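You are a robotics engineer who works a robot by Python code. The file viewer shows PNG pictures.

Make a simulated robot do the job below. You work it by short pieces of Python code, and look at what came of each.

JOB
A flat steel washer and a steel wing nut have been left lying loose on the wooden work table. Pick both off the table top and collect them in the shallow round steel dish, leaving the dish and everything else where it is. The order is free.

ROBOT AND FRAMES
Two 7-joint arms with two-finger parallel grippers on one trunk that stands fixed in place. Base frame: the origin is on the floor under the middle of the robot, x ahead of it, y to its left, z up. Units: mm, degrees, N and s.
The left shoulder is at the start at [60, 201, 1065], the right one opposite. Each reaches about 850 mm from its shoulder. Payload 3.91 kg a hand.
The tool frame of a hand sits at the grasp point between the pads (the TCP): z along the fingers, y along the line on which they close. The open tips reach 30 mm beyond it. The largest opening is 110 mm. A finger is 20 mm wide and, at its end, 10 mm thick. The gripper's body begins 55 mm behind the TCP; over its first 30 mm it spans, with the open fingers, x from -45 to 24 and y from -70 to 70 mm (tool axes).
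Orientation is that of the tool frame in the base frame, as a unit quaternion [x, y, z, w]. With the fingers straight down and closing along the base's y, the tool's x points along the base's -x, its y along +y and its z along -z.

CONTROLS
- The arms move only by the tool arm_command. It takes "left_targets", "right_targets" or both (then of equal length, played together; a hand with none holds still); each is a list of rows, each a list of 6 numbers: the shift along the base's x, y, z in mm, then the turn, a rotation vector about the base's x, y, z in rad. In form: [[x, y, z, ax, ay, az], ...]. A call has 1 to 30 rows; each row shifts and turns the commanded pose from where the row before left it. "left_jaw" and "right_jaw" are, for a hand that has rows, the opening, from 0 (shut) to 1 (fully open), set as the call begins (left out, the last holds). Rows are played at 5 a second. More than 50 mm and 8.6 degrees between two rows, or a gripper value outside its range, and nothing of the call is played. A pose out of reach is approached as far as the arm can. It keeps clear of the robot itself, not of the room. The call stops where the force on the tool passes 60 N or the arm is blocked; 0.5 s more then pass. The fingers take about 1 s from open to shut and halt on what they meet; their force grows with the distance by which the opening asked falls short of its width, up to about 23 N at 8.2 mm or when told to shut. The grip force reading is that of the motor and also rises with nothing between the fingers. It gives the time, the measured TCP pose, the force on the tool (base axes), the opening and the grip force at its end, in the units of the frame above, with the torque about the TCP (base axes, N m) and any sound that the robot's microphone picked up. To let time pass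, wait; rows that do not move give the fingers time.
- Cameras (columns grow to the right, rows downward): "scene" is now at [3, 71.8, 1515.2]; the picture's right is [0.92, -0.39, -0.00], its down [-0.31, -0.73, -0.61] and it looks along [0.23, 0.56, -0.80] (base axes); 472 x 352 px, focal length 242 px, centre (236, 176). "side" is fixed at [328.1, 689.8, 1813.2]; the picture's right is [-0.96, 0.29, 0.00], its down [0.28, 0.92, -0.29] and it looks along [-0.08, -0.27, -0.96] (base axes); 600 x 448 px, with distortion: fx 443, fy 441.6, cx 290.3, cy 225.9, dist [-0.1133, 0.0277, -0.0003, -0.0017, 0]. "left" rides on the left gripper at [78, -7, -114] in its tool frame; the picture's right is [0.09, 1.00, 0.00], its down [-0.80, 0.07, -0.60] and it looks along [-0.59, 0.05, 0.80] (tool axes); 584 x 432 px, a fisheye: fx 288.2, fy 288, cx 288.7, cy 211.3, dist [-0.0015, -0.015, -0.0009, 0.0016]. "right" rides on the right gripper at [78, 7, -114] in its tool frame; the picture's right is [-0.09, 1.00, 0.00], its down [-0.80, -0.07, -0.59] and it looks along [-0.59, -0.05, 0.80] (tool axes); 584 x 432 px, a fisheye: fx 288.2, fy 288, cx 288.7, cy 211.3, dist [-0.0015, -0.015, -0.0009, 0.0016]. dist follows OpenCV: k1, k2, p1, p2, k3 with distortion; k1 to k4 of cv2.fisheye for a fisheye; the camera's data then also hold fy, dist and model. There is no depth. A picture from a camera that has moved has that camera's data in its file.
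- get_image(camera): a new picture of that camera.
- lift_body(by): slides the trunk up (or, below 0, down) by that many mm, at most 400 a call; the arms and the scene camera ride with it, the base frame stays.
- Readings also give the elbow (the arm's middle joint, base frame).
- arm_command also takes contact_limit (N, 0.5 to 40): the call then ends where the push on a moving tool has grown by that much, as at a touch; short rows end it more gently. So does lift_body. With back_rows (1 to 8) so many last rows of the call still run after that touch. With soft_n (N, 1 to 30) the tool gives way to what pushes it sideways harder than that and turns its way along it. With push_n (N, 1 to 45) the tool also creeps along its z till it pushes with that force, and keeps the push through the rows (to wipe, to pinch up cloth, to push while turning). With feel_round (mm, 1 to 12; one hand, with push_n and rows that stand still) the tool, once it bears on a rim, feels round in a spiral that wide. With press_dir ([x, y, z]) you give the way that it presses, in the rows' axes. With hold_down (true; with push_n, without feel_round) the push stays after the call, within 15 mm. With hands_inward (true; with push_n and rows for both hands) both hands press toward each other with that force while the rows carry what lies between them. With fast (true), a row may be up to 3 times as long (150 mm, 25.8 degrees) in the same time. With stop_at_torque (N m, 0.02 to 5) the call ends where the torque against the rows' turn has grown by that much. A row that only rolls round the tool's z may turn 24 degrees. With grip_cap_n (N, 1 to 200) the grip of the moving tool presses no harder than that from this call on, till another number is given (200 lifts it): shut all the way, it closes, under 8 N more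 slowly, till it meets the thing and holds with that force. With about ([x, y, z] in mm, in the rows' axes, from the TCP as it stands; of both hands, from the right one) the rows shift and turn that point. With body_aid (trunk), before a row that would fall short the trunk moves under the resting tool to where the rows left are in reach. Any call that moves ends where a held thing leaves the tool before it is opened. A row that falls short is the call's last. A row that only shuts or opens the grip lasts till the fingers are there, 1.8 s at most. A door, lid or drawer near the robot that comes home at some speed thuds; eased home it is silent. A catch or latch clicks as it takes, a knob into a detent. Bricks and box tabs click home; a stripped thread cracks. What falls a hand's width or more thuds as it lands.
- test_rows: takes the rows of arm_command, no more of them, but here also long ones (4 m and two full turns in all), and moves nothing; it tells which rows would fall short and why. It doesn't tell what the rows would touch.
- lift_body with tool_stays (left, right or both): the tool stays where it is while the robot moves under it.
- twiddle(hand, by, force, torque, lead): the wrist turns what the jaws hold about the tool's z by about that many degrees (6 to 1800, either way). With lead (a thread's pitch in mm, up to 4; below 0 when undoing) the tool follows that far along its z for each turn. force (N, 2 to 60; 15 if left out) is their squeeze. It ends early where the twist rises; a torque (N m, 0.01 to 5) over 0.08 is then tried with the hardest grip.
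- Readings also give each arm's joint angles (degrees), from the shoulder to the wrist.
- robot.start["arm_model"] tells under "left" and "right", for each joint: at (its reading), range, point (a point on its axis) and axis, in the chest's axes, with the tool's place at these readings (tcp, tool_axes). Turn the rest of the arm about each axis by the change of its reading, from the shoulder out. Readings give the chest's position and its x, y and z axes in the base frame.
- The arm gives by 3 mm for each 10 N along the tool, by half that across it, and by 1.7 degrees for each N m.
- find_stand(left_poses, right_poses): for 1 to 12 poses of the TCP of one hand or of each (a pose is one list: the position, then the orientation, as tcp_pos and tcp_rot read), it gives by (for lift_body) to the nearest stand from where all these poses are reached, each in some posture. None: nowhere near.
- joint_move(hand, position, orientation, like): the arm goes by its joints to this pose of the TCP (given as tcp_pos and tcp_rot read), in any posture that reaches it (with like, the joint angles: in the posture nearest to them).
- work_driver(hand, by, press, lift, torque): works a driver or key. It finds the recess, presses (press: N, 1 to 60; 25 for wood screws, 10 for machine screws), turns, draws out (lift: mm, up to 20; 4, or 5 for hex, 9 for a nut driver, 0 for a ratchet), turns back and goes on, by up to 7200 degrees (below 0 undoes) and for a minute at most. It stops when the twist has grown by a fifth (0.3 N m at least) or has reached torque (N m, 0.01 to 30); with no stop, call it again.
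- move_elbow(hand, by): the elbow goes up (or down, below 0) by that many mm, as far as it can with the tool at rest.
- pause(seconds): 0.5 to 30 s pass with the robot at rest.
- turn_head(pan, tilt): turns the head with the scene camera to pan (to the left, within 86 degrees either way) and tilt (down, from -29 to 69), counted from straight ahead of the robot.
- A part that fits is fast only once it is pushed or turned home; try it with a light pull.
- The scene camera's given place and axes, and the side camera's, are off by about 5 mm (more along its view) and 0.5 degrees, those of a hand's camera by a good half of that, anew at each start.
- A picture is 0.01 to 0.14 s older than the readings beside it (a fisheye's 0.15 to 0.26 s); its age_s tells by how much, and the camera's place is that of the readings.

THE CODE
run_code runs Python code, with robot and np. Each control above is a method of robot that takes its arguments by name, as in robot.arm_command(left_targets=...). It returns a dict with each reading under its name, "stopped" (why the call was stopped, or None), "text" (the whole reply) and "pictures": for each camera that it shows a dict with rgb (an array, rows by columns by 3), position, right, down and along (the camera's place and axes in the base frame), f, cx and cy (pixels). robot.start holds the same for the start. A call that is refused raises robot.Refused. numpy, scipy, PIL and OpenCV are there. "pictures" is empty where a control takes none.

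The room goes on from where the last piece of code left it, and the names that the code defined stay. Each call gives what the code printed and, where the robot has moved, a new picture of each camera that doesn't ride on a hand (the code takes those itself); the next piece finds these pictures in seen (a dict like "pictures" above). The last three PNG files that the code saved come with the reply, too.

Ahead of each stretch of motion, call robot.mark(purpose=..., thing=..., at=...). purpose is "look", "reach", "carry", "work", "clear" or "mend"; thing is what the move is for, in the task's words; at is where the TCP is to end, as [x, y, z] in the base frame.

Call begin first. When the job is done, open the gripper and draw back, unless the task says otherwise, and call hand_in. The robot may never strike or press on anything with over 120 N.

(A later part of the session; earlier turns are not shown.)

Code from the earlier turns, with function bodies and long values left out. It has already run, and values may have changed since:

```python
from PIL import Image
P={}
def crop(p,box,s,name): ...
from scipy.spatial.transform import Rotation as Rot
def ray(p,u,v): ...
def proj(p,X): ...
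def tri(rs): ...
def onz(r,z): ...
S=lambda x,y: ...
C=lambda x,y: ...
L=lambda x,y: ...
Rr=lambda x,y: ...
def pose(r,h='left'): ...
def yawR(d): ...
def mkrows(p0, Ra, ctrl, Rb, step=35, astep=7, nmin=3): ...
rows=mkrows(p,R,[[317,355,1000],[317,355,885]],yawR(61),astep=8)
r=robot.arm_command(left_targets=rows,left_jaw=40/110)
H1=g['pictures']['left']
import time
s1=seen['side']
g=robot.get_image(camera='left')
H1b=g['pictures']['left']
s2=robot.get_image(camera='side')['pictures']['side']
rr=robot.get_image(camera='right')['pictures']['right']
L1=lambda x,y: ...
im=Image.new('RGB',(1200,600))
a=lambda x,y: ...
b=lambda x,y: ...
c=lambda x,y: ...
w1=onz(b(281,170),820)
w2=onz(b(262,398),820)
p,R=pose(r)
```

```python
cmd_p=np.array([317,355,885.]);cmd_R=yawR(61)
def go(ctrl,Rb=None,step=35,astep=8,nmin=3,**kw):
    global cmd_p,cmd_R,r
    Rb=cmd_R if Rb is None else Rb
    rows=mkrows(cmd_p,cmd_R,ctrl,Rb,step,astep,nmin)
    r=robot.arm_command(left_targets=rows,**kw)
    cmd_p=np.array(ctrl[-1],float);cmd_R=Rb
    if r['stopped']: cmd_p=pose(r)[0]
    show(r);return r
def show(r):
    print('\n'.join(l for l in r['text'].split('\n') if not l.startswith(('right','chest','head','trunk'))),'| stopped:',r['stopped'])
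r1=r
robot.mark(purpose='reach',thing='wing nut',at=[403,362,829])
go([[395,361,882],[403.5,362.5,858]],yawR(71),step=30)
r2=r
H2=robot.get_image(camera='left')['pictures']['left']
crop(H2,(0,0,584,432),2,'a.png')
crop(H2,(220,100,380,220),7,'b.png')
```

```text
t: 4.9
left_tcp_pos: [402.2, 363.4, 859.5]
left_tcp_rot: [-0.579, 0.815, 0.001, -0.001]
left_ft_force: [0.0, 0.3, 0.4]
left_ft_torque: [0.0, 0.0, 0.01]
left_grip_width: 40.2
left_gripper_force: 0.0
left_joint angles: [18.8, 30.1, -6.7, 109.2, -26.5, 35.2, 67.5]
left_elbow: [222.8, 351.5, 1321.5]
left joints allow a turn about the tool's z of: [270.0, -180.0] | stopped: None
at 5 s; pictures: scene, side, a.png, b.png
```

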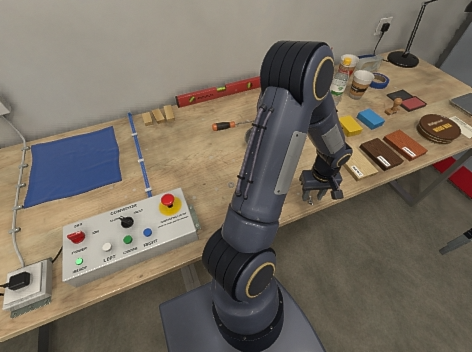

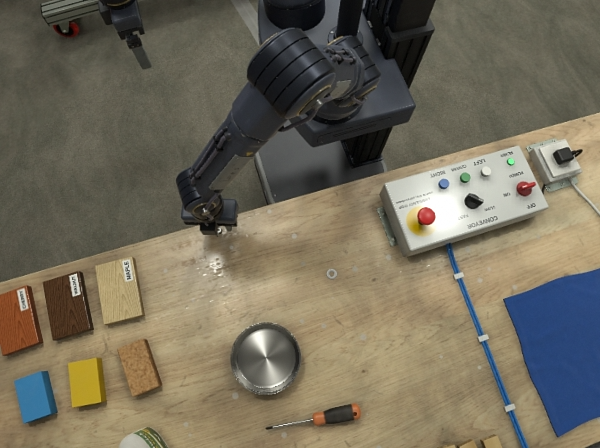

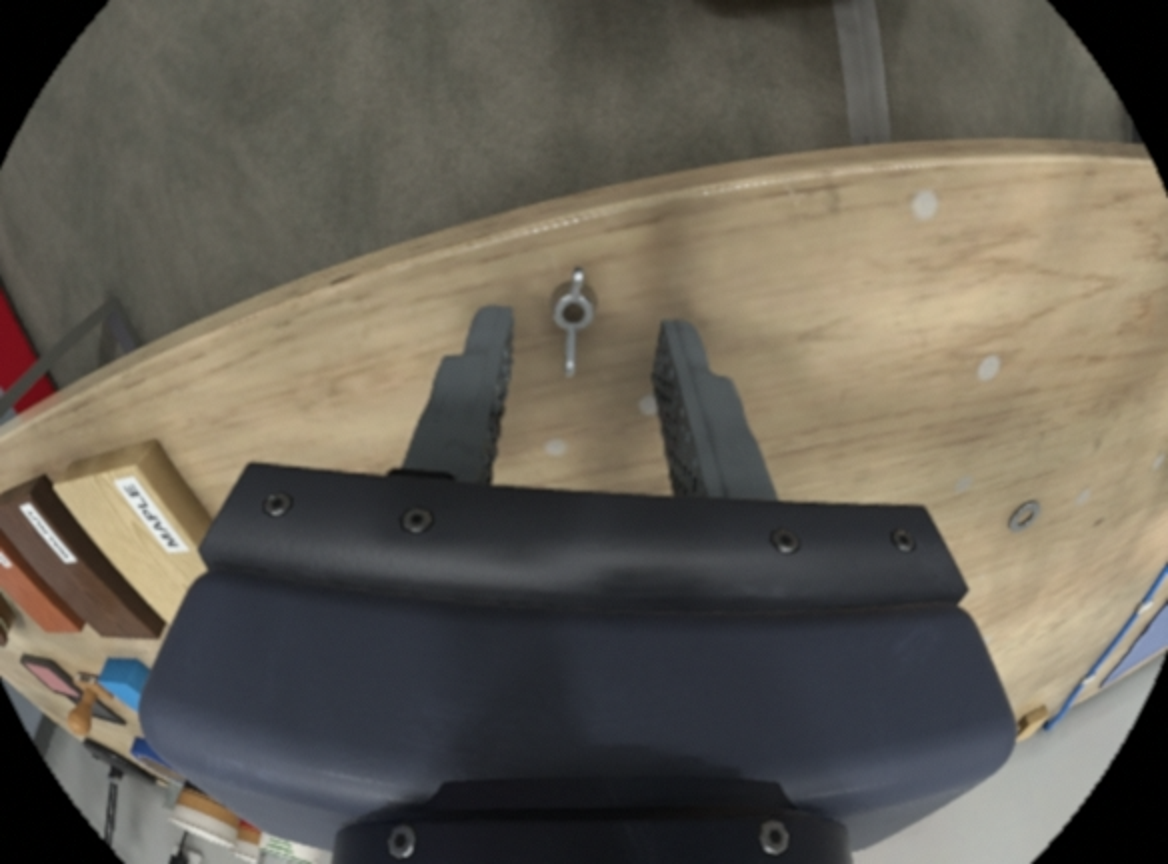

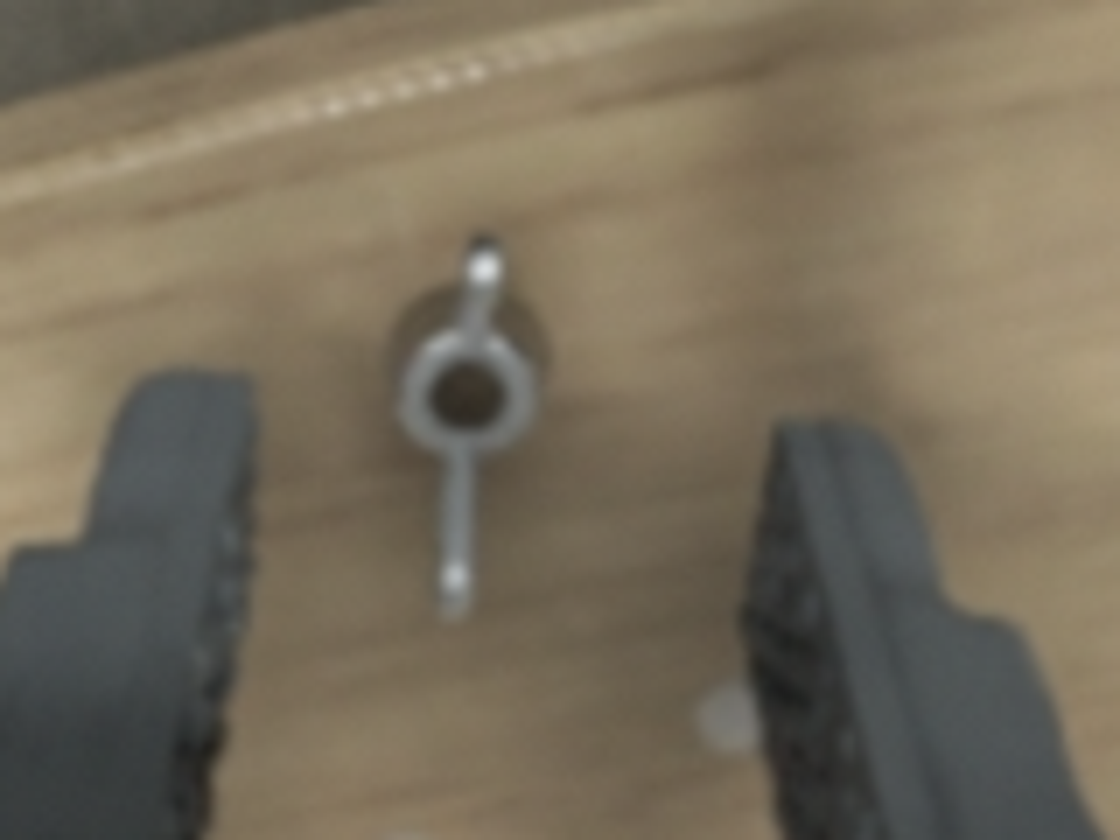

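```python
from scipy.optimize import least_squares
def corr(p,x):
    M=np.array([p['right'],p['down'],p['along']]).T
    M2=M@Rot.from_rotvec(x[3:6]).as_matrix()
    q=dict(p);q['position']=p['position']+M@x[:3];q['right'],q['down'],q['along']=M2.T;return q
h=lambda x,y:(x/2-.5,y/2-.5)
V=[P['left'],H1b,H2]
pts={'B':{0:h(515,172),1:h(679,224),2:h(925,205)},'A':{0:h(628,128),1:h(821,355),2:h(989,368)},'C':{0:h(725,142),1:h(843,466),2:h(963,485)},
'W':{0:h(794,79),1:h(939,487),2:h(1024,516)},'F':{0:h(811,11),1:h(1015,458),2:h(1083,497)},'G':{0:h(585,313),2:h(649,405)},'H':{0:h(593,358),2:h(555,448)},
'N':{1:(424/14+167.5,460/14+159.5),2:(467/7+219.5,395/7+99.5)},'N1':{1:(303/14+167.5,311/14+159.5),2:(484/7+219.5,268/7+99.5)},'N2':{1:(449/14+167.5,750/14+159.5),2:(455/7+219.5,580/7+99.5)}}
keys=list(pts)
x0=np.r_[np.zeros(6),797,np.concatenate([tri([ray(V[i],*uv) for i,uv in pts[k].items()])[0] for k in keys])]
p2,R2=pose(r2)
def res(x):
    o=list(x[:3]/3)+list(x[3:6]/0.006)
    Vc=[corr(v,x) for v in V]
    for j,k in enumerate(keys):
        X=x[7+3*j:10+3*j]
        for i,uv in pts[k].items(): o+=list((proj(Vc[i],X)[0]-uv)/0.6)
        if k[0]!='N': o.append((X[2]-x[6]-(2 if k=='W' else 0))/0.3)
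    e=proj(Vc[2],p2+R2.apply([[9,-20.1,30],[9,20.1,30]])).mean(0)-np.array([(255+778)/14+219.5,(376+423)/14+99.5])
    o+=[e[0]/0.7,e[1]/2]
    return np.array(o)
sol=least_squares(res,x0,x_scale='jac');xc=sol.x
print(xc[:3],np.degrees(xc[3:6]),'table',xc[6],'cost',sol.cost,sol.fun[-2:], 'sd',np.sqrt(np.linalg.inv(sol.jac.T@sol.jac)[6,6]))
for j,k in enumerate(keys): print(k,xc[7+3*j:10+3*j],x0[7+3*j:10+3*j])
```

```text
[-2.1  1.4 -2.9] [ 0.2  0.1 -0.1] table 797.2299669617784 cost 10.275386839979728 [-0.   0.9] sd 2.2781019962402205
B [275.1 350.4 797.3] [275.3 351.9 797.5]
A [235.5 427.6 797.3] [236.1 428.4 797.3]
C [235.4 498.1 797.2] [236.  498.8 796.6]
W [178.7 540.7 799.2] [179.2 542.  797.6]
F [122.1 546.3 797.3] [123.7 546.7 796.9]
G [388.  411.4 797.2] [387.2 413.2 794.8]
H [428.1 422.6 797.2] [427.1 423.7 795.9]
N [405.9 364.1 804.1] [404.1 365.4 802. ]
N1 [400.2 348.  814.8] [398.4 349.4 812.6]
N2 [410.5 378.  813.8] [408.7 379.2 811.6]
at 5 s; pictures: none, as the robot has not moved
```

```python
robot.mark(purpose='reach',thing='wing nut',at=[405.5,363.5,827])
rows=[[1.1,0.03,-5,0,0,0]]*3+[[0,0,-5,0,0,0]]*2+[[0,0,-3,0,0,0]]+[[0,0,-1.5,0,0,0]]*8
r=robot.arm_command(left_targets=rows,contact_limit=3);show(r)
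r3=r
H3=robot.get_image(camera='left')['pictures']['left']
crop(H3,(220,120,380,240),7,'b.png')
```

```text
t: 7.1
left_tcp_pos: [405.6, 363.1, 831.2]
left_tcp_rot: [-0.579, 0.815, 0.001, -0.001]
left_ft_force: [-0.7, -0.4, -0.2]
left_ft_torque: [0.01, -0.01, -0.01]
left_grip_width: 40.2
left_gripper_force: 0.0
left_joint angles: [20.4, 34.8, -6.2, 108.5, -29.0, 31.4, 69.7]
left_elbow: [241.8, 356.7, 1301.3]
left joints allow a turn about the tool's z of: [270.0, -180.0]
stopped in row 9 (left hand): the force on the tool changed by as much as was asked; the commanded pose now lies on the row's line, as far along as the tool got | stopped: stopped in row 9 (left hand): the force on the tool changed by as much as was asked; the commanded pose now lies on the row's line, as far along as the tool got
at 7 s; pictures: scene, side, b.png
```

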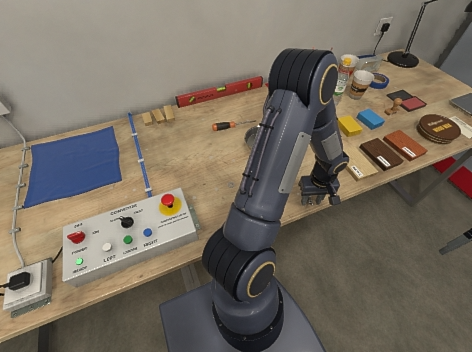

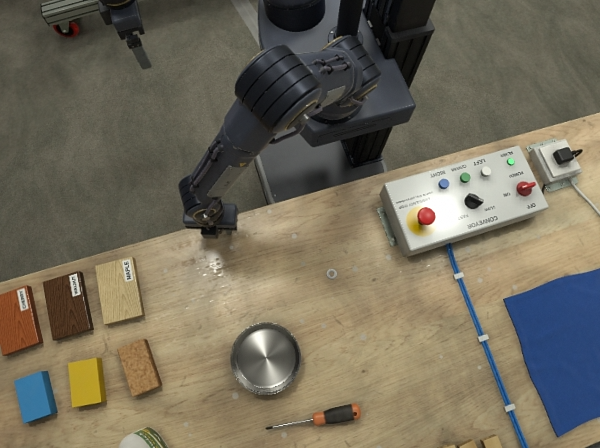

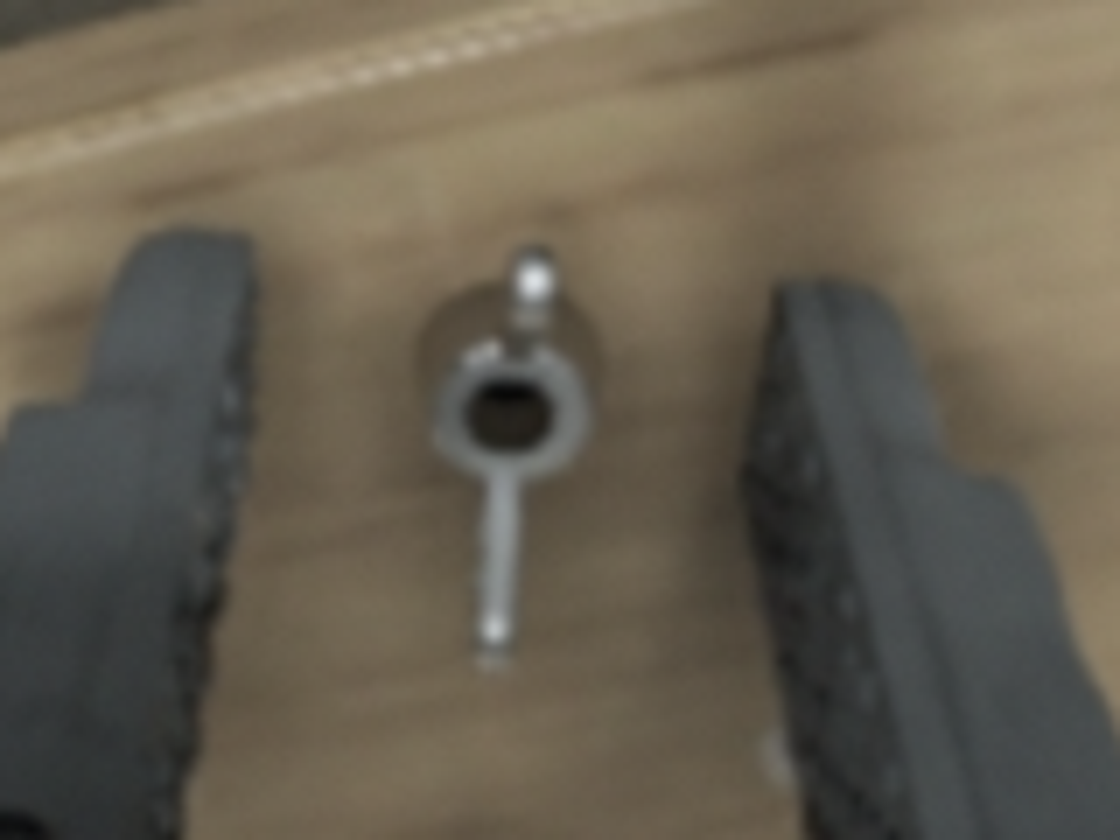

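```python
r=robot.arm_command(left_targets=[[0,0,0,0,0,0]],left_jaw=0);show(r)
H4=robot.get_image(camera='left')['pictures']['left']
crop(H4,(220,120,380,240),7,'b.png')
print('dish floor',onz(ray(corr(P['left'],xc),*h(884,343)),802), onz(S(332,888),802))
```

```text
t: 8.1
left_tcp_pos: [405.8, 363.5, 830.8]
left_tcp_rot: [-0.579, 0.815, 0.001, 0.0]
left_ft_force: [-0.6, -0.1, 1.0]
left_mean force: [0.32, -0.35, 0.67]
left_ft_torque: [0.01, -0.07, -0.01]
left_grip_width: 11.8
left_gripper_force: 23.0
left_joint angles: [20.5, 34.9, -6.2, 108.4, -28.9, 31.4, 69.6]
left_elbow: [241.8, 356.7, 1301.3]
left joints allow a turn about the tool's z of: [270.0, -180.0] | stopped: None
dish floor [378.6 678.3 802. ] [379.9 675.3 802. ]
at 8 s; pictures: scene, side, b.png
```

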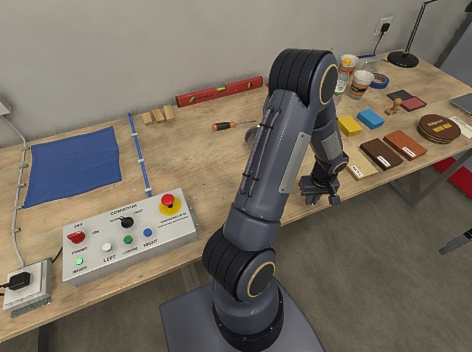

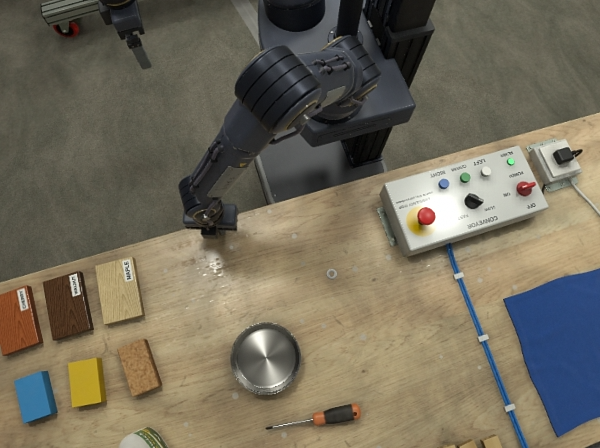

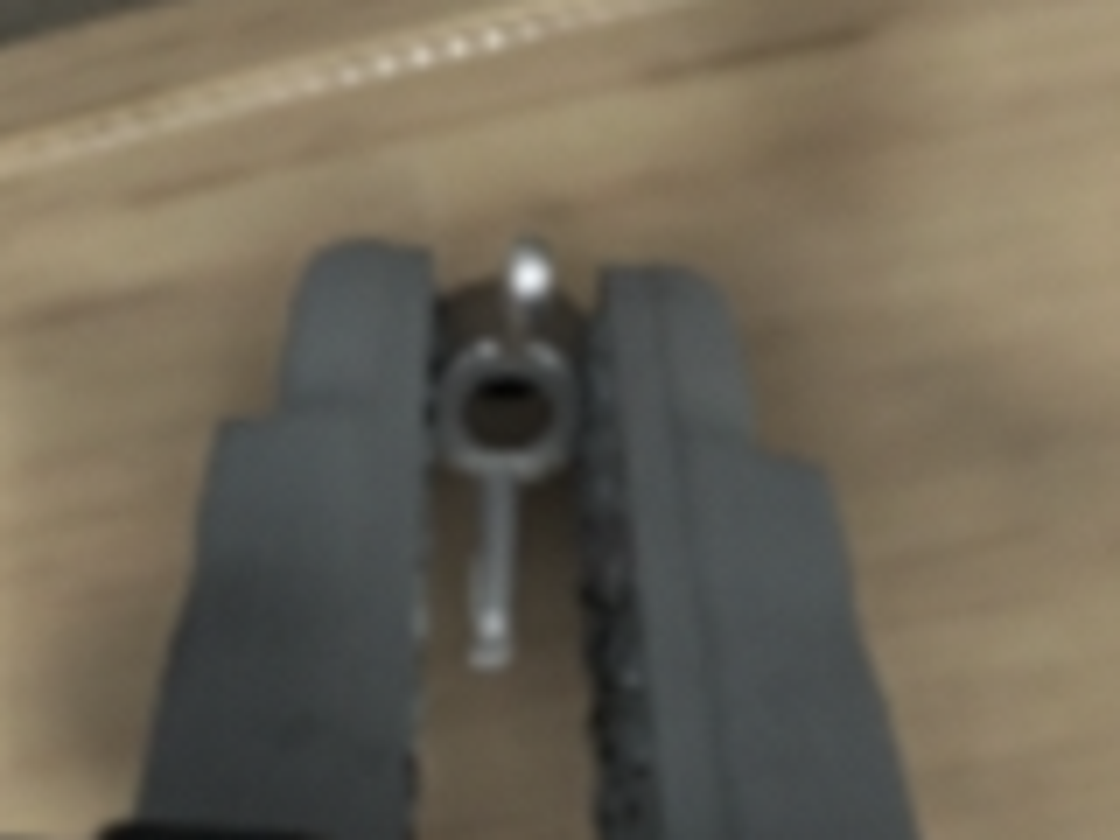

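```python
cmd_p=pose(r)[0]
robot.mark(purpose='carry',thing='wing nut',at=[385,694,833])
go([[405.8,365,925],[385,690,955],[385,694,848]],step=42)
H5=robot.get_image(camera='left')['pictures']['left']
crop(H5,(0,0,584,432),2,'a.png')
```

```text
t: 12.0
left_tcp_pos: [385.3, 694.9, 848.4]
left_tcp_rot: [-0.579, 0.815, 0.001, -0.001]
left_ft_force: [-0.1, -0.1, -0.7]
left_ft_torque: [0.04, -0.01, -0.02]
left_grip_width: 11.8
left_gripper_force: 22.9
left_joint angles: [55.3, 50.5, -0.1, 49.9, -12.6, 63.5, 19.5]
left_elbow: [207.4, 475.6, 1194.0]
left joints allow a turn about the tool's z of: [200.0, -170.0] | stopped: None
at 12 s; pictures: scene, side, a.png
```

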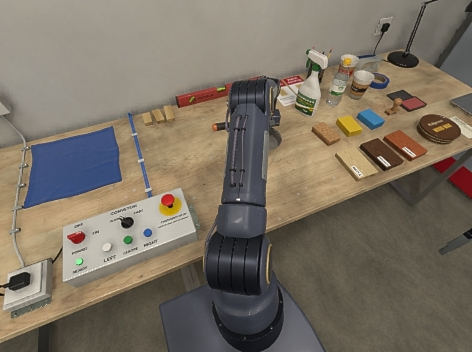

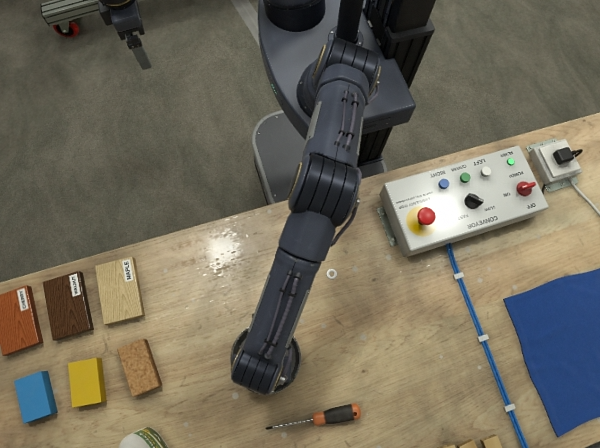

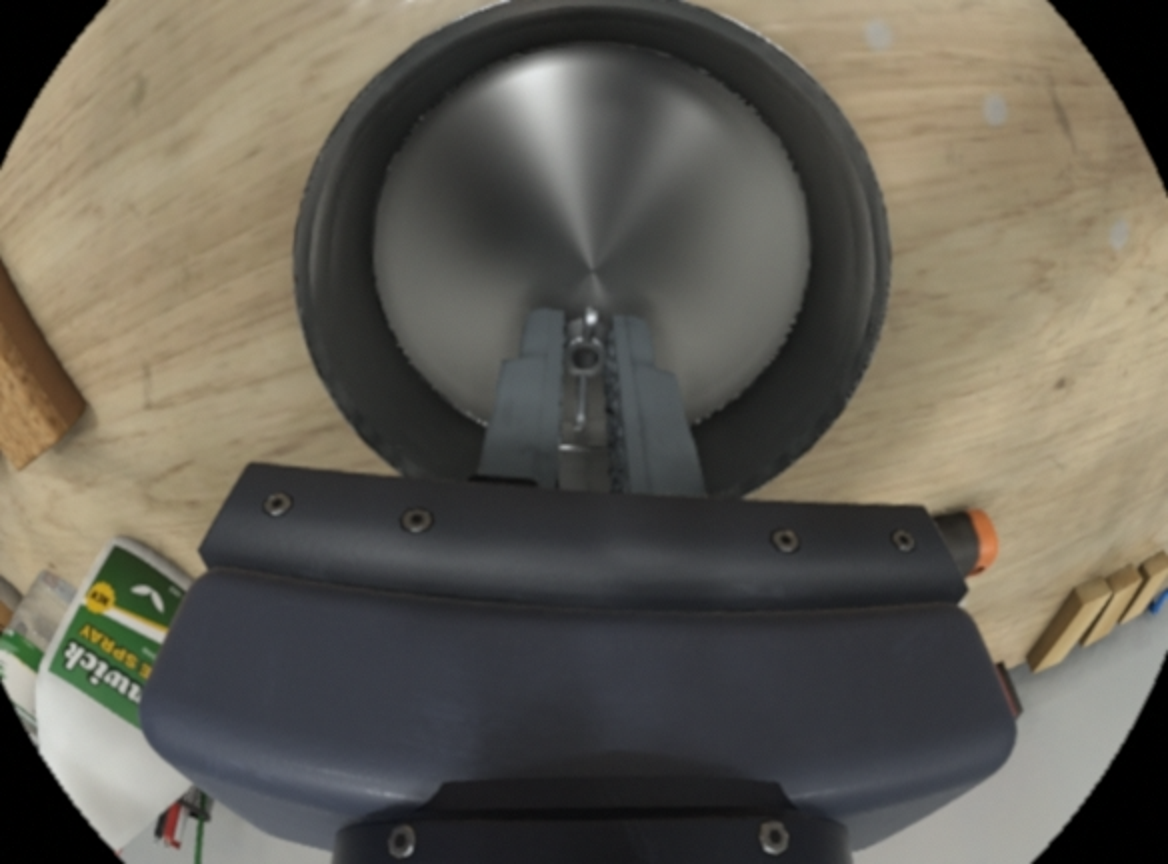

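```python
robot.mark(purpose='carry',thing='wing nut',at=[385,695,833])
r=robot.arm_command(left_targets=[[0,0,-4.5,0,0,0]]*2+[[0,0,-1.5,0,0,0]]*9,contact_limit=2.5);show(r)
r6=r
if pose(r)[0][2]<838:
    robot.mark(purpose='clear',thing='wing nut',at=[385,695,float(pose(r)[0][2])+1])
    r=robot.arm_command(left_targets=[[0,0,0.5,0,0,0],[0,0,0,0,0,0],[0,0,0,0,0,0]],left_jaw=40/110);show(r)
H6=robot.get_image(camera='left')['pictures']['left']
crop(H6,(0,0,584,432),2,'a.png')
s3=robot.get_image(camera='side')['pictures']['side']
crop(s3,(200,180,380,420),5,'b.png')
```

```text
t: 13.1
left_tcp_pos: [386.5, 695.1, 844.3]
left_tcp_rot: [-0.579, 0.815, 0.001, -0.001]
left_ft_force: [-0.4, -0.3, -0.2]
left_ft_torque: [0.01, -0.01, 0.01]
left_grip_width: 11.8
left_gripper_force: 23.5
left_joint angles: [55.2, 51.0, -0.2, 49.8, -12.5, 63.0, 19.6]
left_elbow: [208.3, 478.1, 1192.4]
left joints allow a turn about the tool's z of: [200.0, -170.0]
stopped in row 3 (left hand): the force on the tool changed by as much as was asked; the commanded pose now lies on the row's line, as far along as the tool got | stopped: stopped in row 3 (left hand): the force on the tool changed by as much as was asked; the commanded pose now lies on the row's line, as far along as the tool got
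at 13 s; pictures: scene, side, a.png, b.png
```

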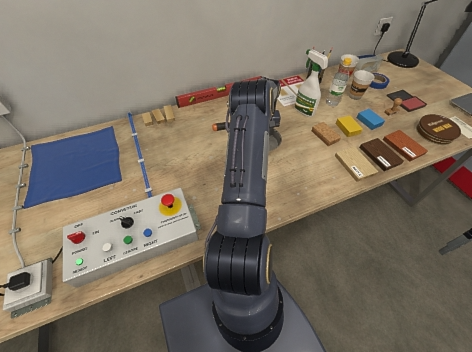

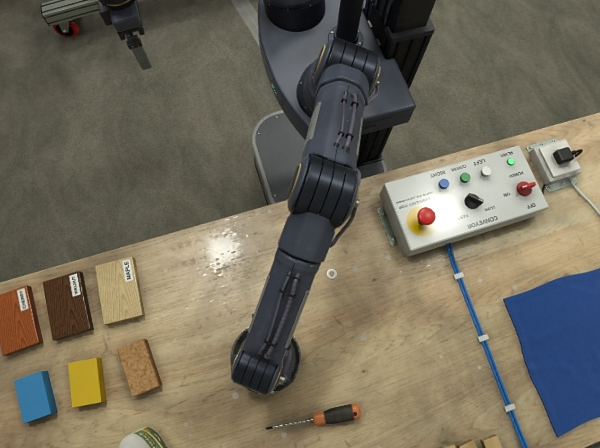

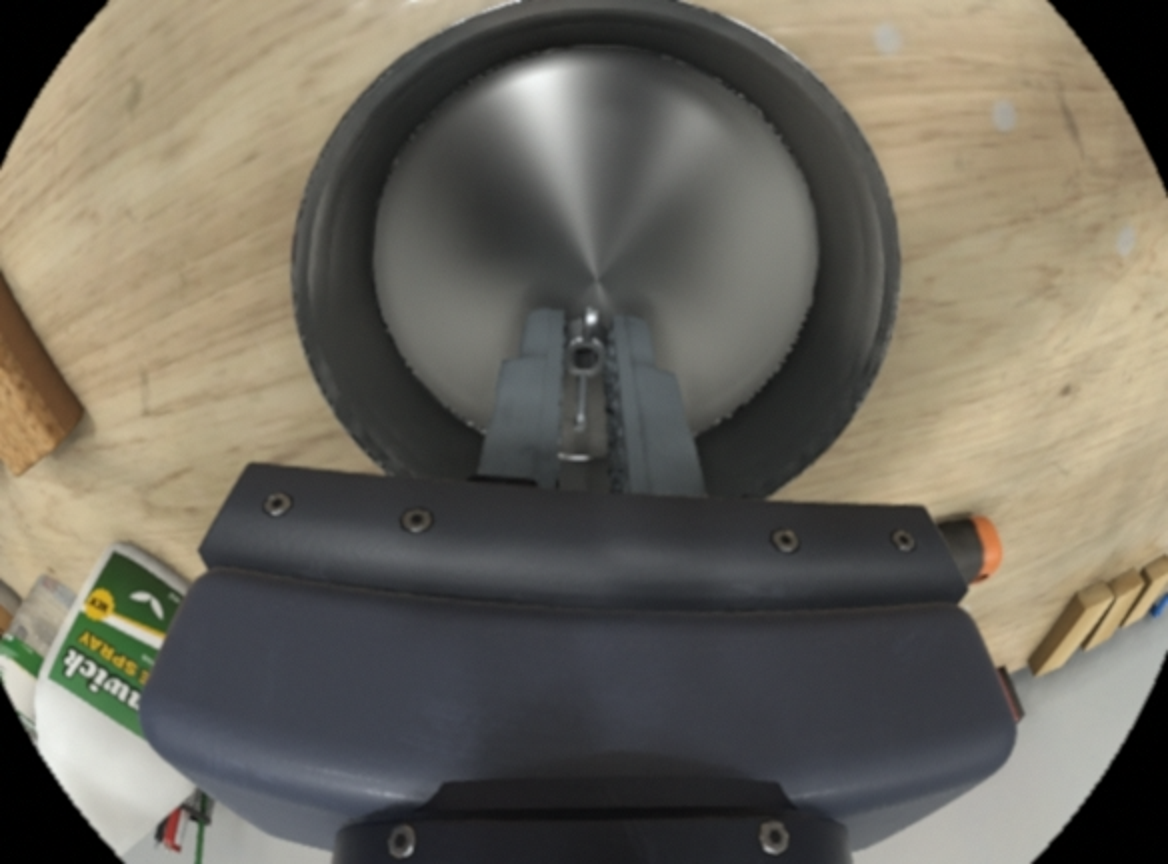

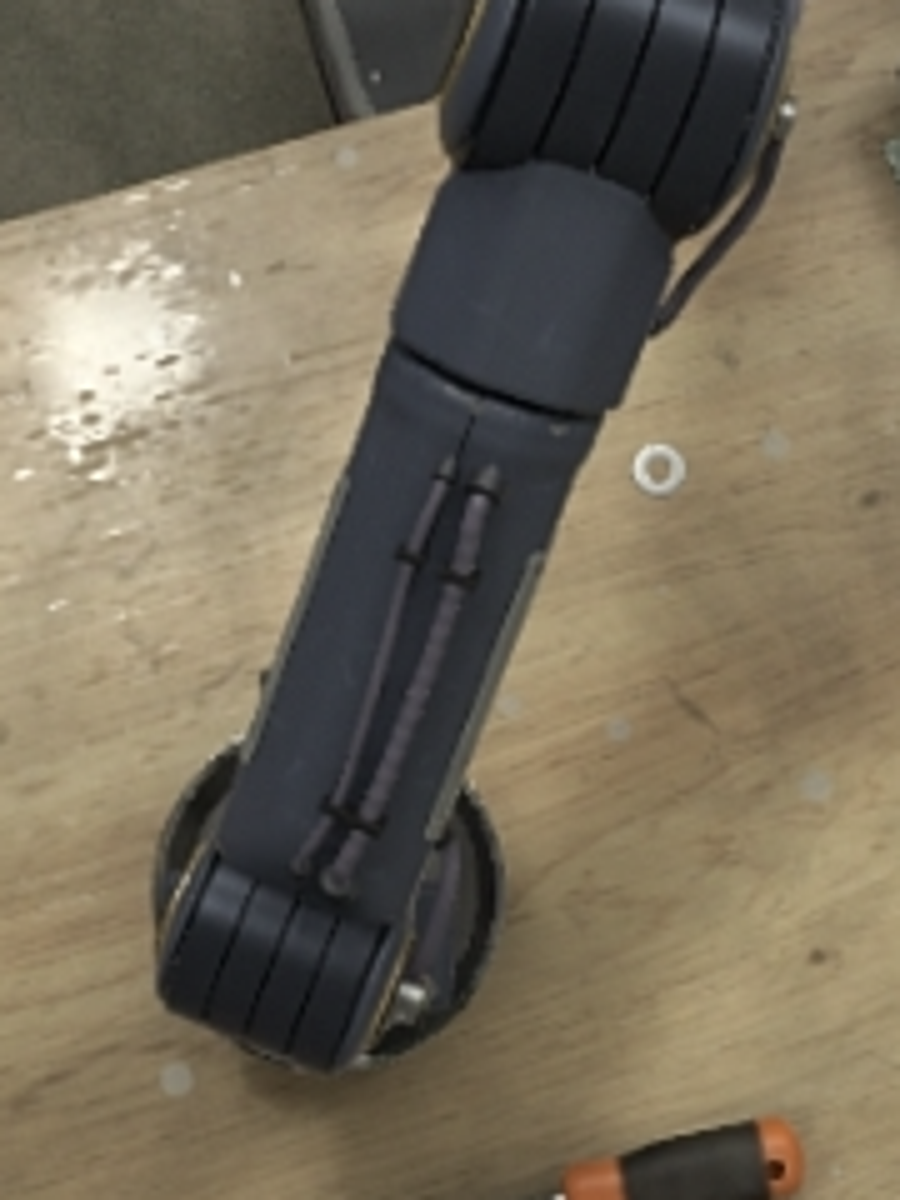

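```python
c0,c5,c6=[corr(v,xc) for v in (P['left'],H5,H6)]
for nm,q in {'dish':[(884,343),(593,272),(597,281)],'E':[(863,224),(878,35),(888,39)],'D':[(902,181),(995,109),(1004,115)],'I':[(969,110),(1118,234),(1126,241)]}.items():
    print(nm,tri([ray(c_,*h(*u)) for c_,u in zip((c0,c5,c6),q)]))
c2,c3=corr(H2,xc),corr(H3,xc)
print('nut top',tri([ray(corr(H1b,xc),*pts['N'][1]),ray(c2,*pts['N'][2]),ray(c3,510/7+219.5,415/7+119.5)]))
crop(H6,(220,120,380,240),7,'b.png')
```

```text
dish (array([379.3, 681.3, 799.3]), [1.1, 0.5, 1.6])
E (array([278.3, 621.7, 799.4]), [1.1, 1.4, 0.4])
D (array([234.8, 646.2, 800.4]), [1.4, 1.5, 0.4])
I (array([156.8, 696.6, 799.7]), [0.7, 1.1, 0.4])
nut top (array([405.5, 363.9, 804.6]), [0.0, 0.3, 0.2])
at 13 s; pictures: b.png
```

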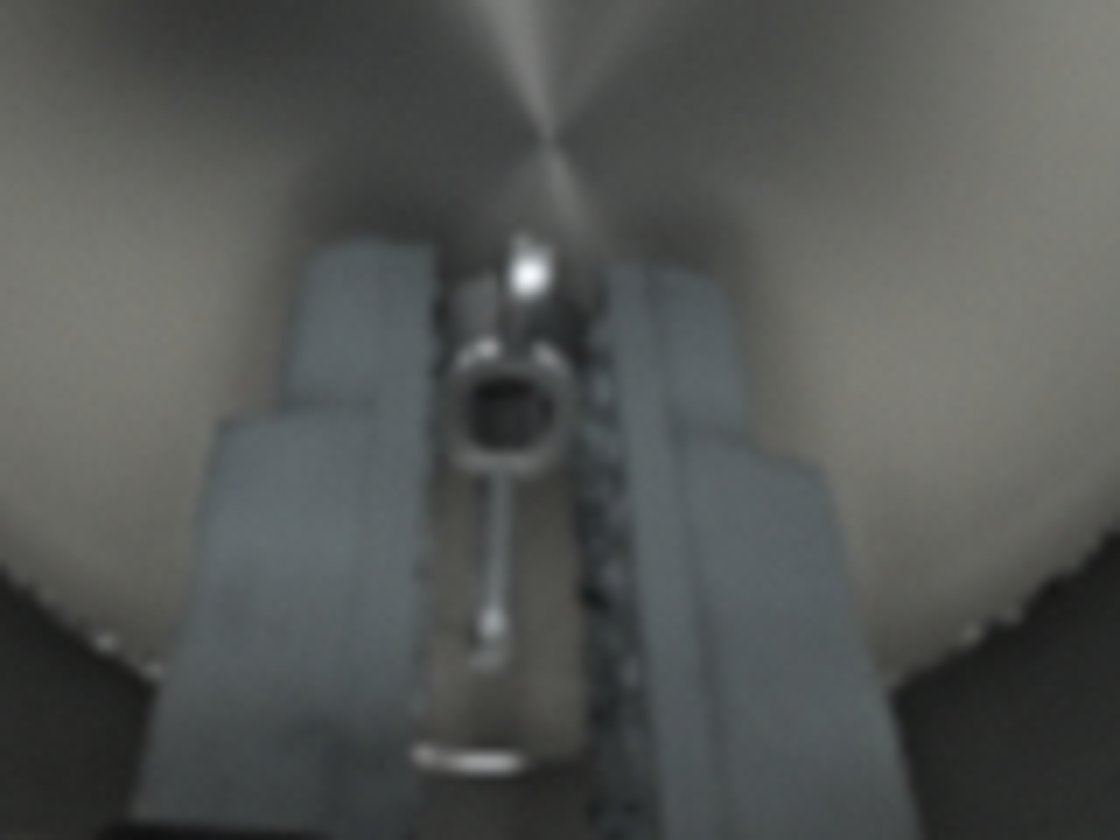

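```python
robot.mark(purpose='carry',thing='wing nut',at=[386,695,832])
r=robot.arm_command(left_targets=[[0,0,-2,0,0,0]]*4+[[0,0,-1.2,0,0,0]]*8,contact_limit=5);show(r)
H7=robot.get_image(camera='left')['pictures']['left']
crop(H7,(220,120,380,240),7,'b.png')
```

```text
t: 14.3
left_tcp_pos: [386.0, 695.0, 844.2]
left_tcp_rot: [-0.58, 0.815, 0.001, 0.001]
left_ft_force: [0.0, 0.3, 0.6]
left_ft_torque: [0.0, -0.01, -0.01]
left_grip_width: 11.8
left_gripper_force: 23.5
left_joint angles: [55.3, 50.8, -0.2, 50.1, -12.4, 62.7, 19.5]
left_elbow: [211.2, 476.3, 1191.9]
left joints allow a turn about the tool's z of: [200.0, -170.0]
stopped in row 3 (left hand): the force on the tool changed by as much as was asked; the commanded pose now lies on the row's line, as far along as the tool got | stopped: stopped in row 3 (left hand): the force on the tool changed by as much as was asked; the commanded pose now lies on the row's line, as far along as the tool got
at 14 s; pictures: scene, side, b.png
```

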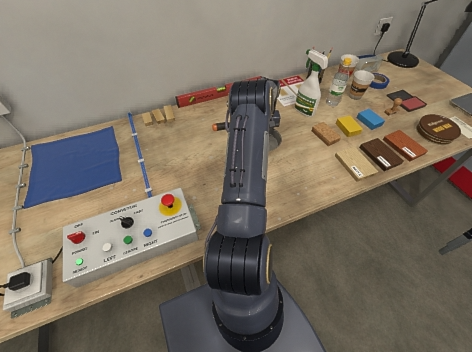

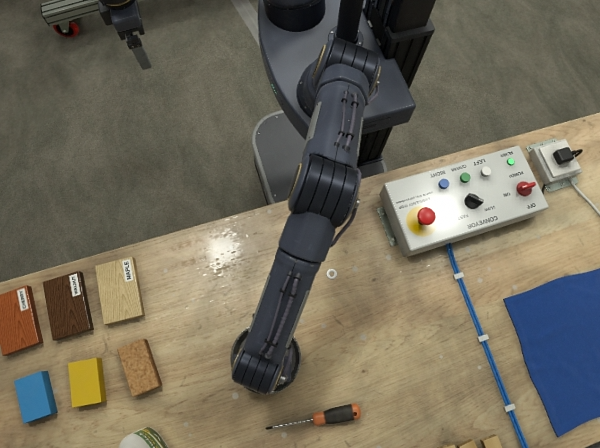

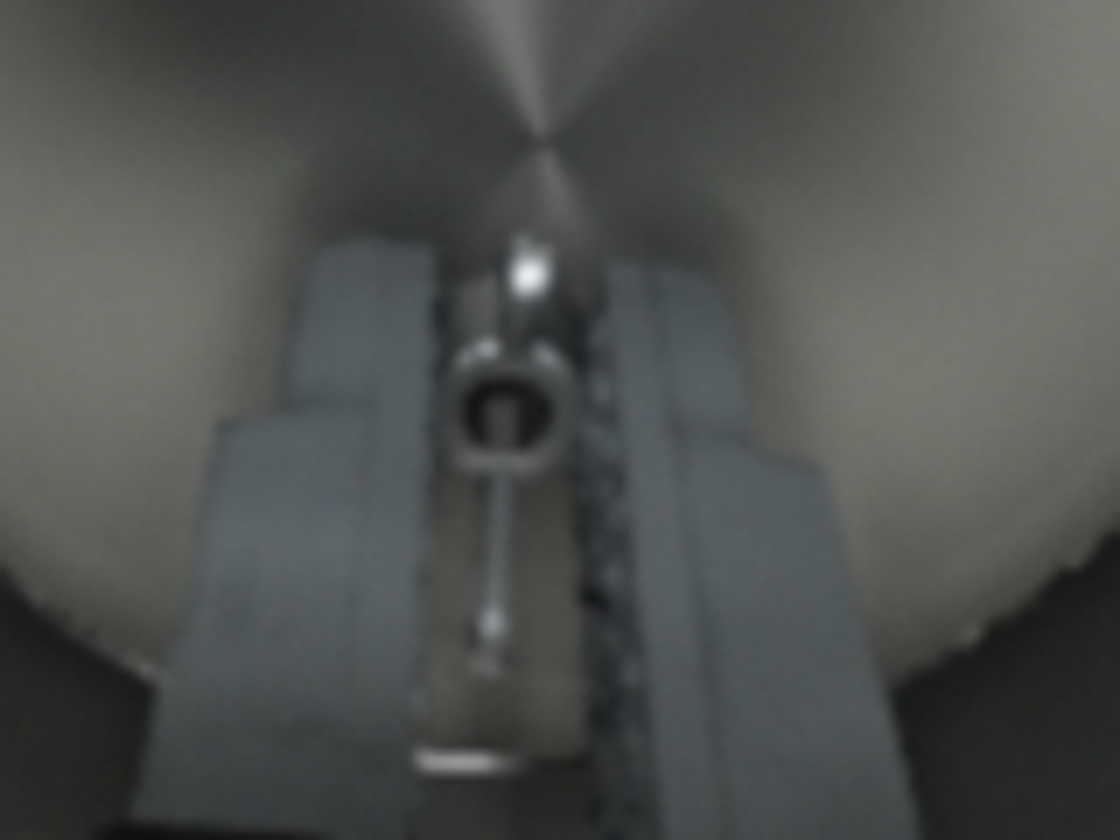

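```python
for nm,q,s in [('dish',(593,272),(332,888)),('E',(878,35),(511,705)),('D',(995,109),(618,730)),('I',(1118,234),(815,786))]:
    print(nm,tri([ray(c5,*h(*q)),S(*s)]),onz(S(*s),800),onz(ray(c5,*h(*q)),800))
for z in (800,807,814):
    print(z,'floor dia hand',np.linalg.norm(onz(ray(c5,*h(374,250)),z)-onz(ray(c5,*h(809,270)),z)),'side',np.linalg.norm(onz(S(187,890),z)-onz(S(478,890),z)))
```

```text
dish (array([378.9, 675.4, 813.2]), [0.4, 0.4]) [380.  675.2 800. ] [379.4 680.5 800. ]
E (array([280.4, 620.8, 801.8]), [0.4, 0.4]) [280.4 621.  800. ] [279.4 620.5 800. ]
D (array([237.6, 645.1, 802.7]), [0.9, 0.9]) [237.6 645.8 800. ] [235.1 644.8 800. ]
I (array([160.6, 695.1, 801.7]), [0.7, 0.7]) [160.6 695.8 800. ] [158.1 695.3 800. ]
800 floor dia hand 137.25411447304023 side 128.88018250865701
807 floor dia hand 131.44690534513475 side 127.98977461528884
814 floor dia hand 125.63969621722931 side 127.09936672192075
at 14 s; pictures: none, as the robot has not moved
```

```python
robot.mark(purpose='clear',thing='wing nut',at=[386,695,845])
r=robot.arm_command(left_targets=[[0,0,0,0,0,0]],left_jaw=40/110);show(r)
cmd_p=pose(r)[0]
if r['left_grip_width']>30:
    robot.mark(purpose='reach',thing='washer',at=[180,540,831])
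    go([[386,695,960],[180,540,930],[180,540,856]],step=42)
r8=r
H8=robot.get_image(camera='left')['pictures']['left']
crop(H8,(0,0,584,432),2,'a.png')
crop(H8,(220,100,380,220),7,'b.png')
s3=robot.get_image(camera='side')['pictures']['side']
crop(s3,(220,310,320,410),8,'c.png')
```

```text
t: 15.0
left_tcp_pos: [384.5, 693.9, 844.5]
left_tcp_rot: [-0.58, 0.815, 0.001, 0.0]
left_ft_force: [0.4, -0.5, 0.1]
left_mean force: [-0.33, -0.15, 0.36]
left_ft_torque: [0.02, 0.01, 0.01]
left_grip_width: 39.4
left_gripper_force: 0.0
left_joint angles: [55.3, 50.6, -0.2, 50.5, -12.4, 62.6, 19.6]
left_elbow: [209.8, 478.0, 1196.5]
left joints allow a turn about the tool's z of: [200.0, -170.0] | stopped: None
t: 18.2
left_tcp_pos: [179.5, 539.9, 854.6]
left_tcp_rot: [-0.58, 0.815, 0.001, 0.001]
left_ft_force: [0.2, -0.4, 0.2]
left_ft_torque: [-0.04, -0.02, -0.01]
left_grip_width: 39.4
left_gripper_force: 0.1
left_joint angles: [65.6, 18.9, -5.0, 113.5, -10.5, 29.1, 9.2]
left_elbow: [104.3, 402.9, 1333.1]
left joints allow a turn about the tool's z of: [230.0, -230.0] | stopped: None
at 18 s; pictures: scene, side, a.png, b.png, c.png
```

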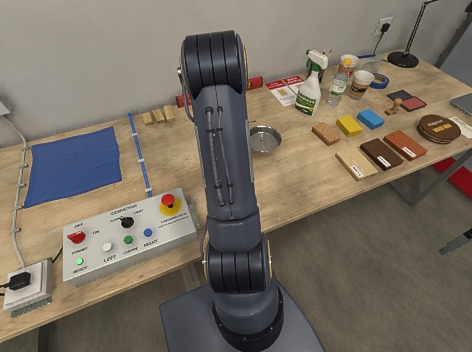

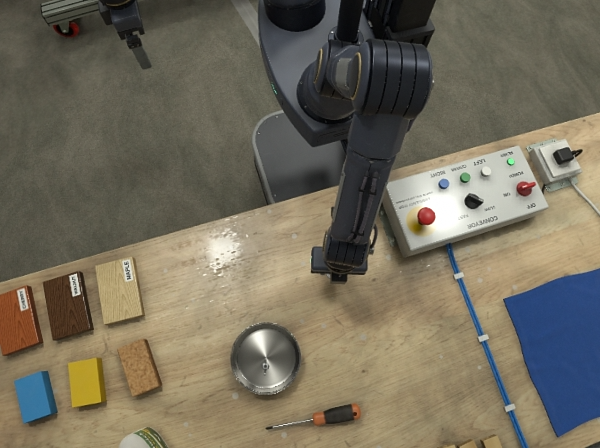

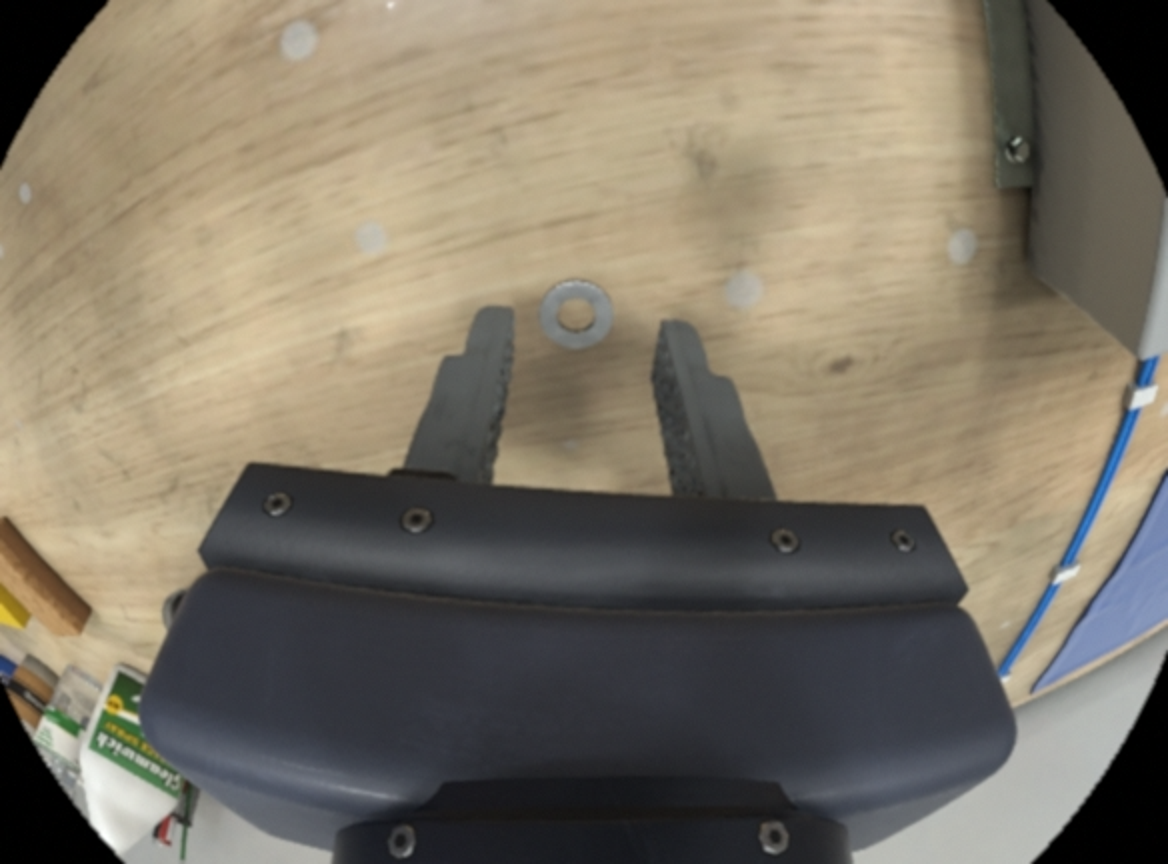

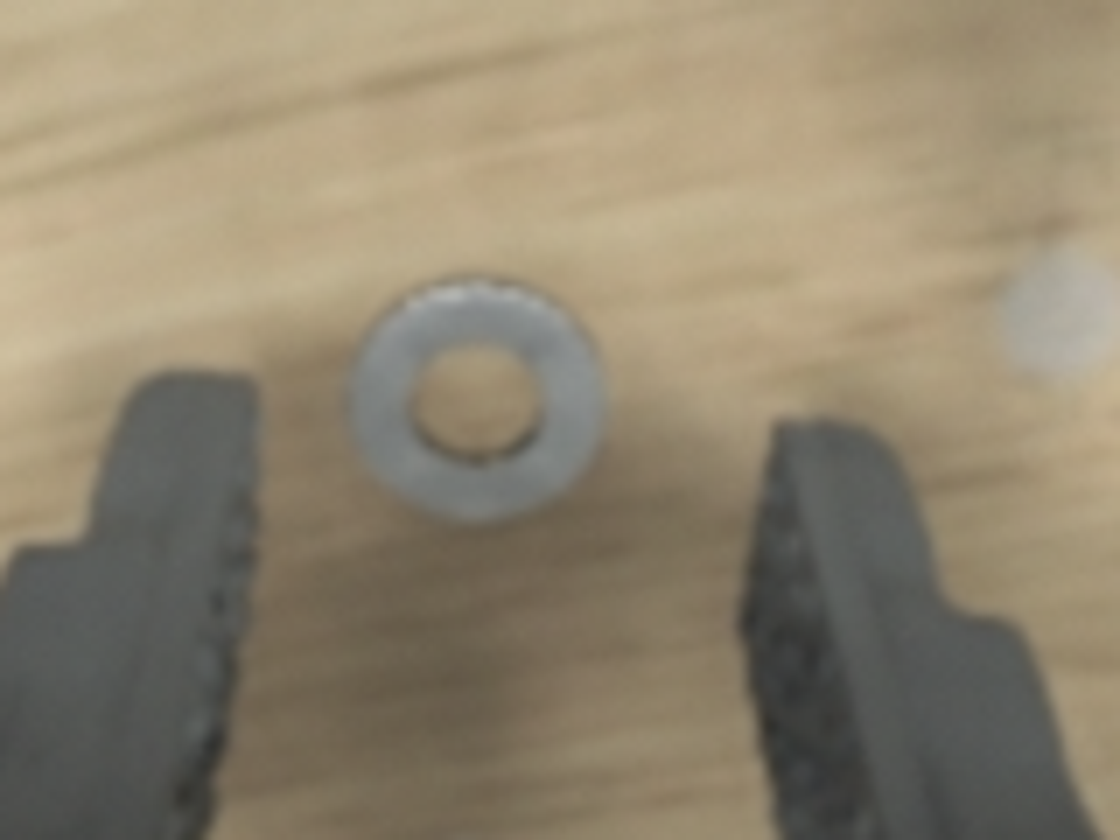

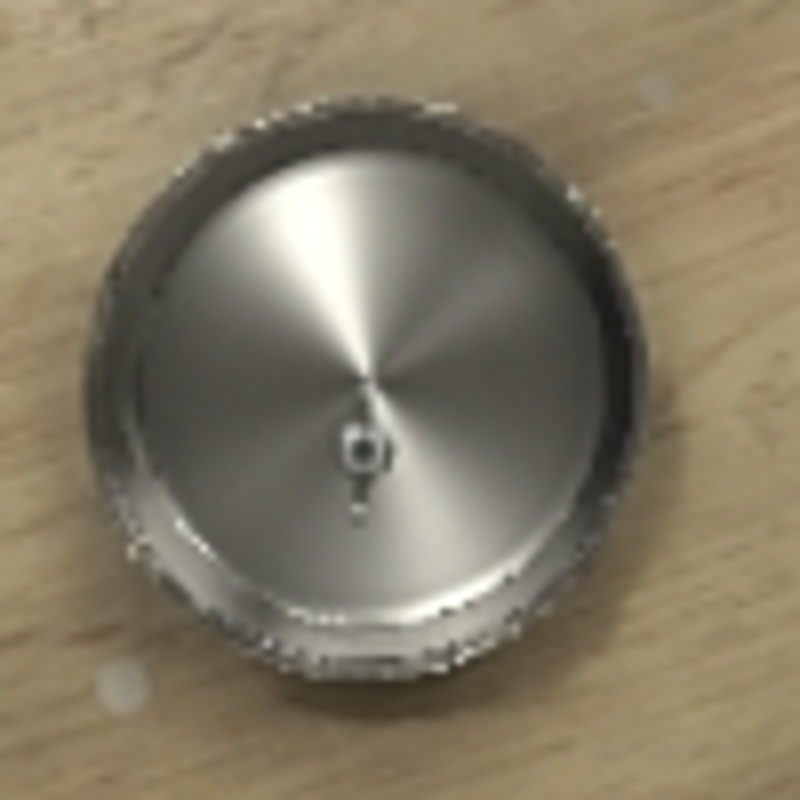

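```python
c8=corr(H8,xc)
W=onz(ray(c8,478/7+219.5,402/7+99.5),801)
print(W,np.linalg.norm(onz(ray(c8,350/7+219.5,395/7+99.5),801)-onz(ray(c8,607/7+219.5,410/7+99.5),801)))
p=pose(r)[0];d=(W-p)/3
assert np.linalg.norm(d[:2])<3
robot.mark(purpose='reach',thing='washer',at=[float(W[0]),float(W[1]),830.5])
r=robot.arm_command(left_targets=[[float(d[0]),float(d[1]),-5,0,0,0]]*3+[[0,0,-3.5,0,0,0],[0,0,-2,0,0,0]]+[[0,0,-1,0,0,0]]*9,contact_limit=3);show(r)
H9=robot.get_image(camera='left')['pictures']['left']
crop(H9,(220,120,380,240),7,'b.png')
```

```text
[182.6 540.6 801. ] 23.88960053685416
t: 21.2
left_tcp_pos: [182.6, 541.3, 829.8]
left_tcp_rot: [-0.58, 0.815, 0.001, 0.001]
left_ft_force: [0.6, 0.8, 2.3]
left_ft_torque: [-0.01, -0.08, 0.01]
left_grip_width: 39.8
left_gripper_force: 0.2
left_joint angles: [65.5, 23.1, -5.3, 112.6, -10.6, 25.7, 9.7]
left_elbow: [114.6, 421.5, 1313.9]
left joints allow a turn about the tool's z of: [230.0, -230.0]
stopped in row 12 (left hand): the force on the tool changed by as much as was asked; the commanded pose now lies on the row's line, as far along as the tool got | stopped: stopped in row 12 (left hand): the force on the tool changed by as much as was asked; the commanded pose now lies on the row's line, as far along as the tool got
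at 21 s; pictures: scene, side, b.png
```

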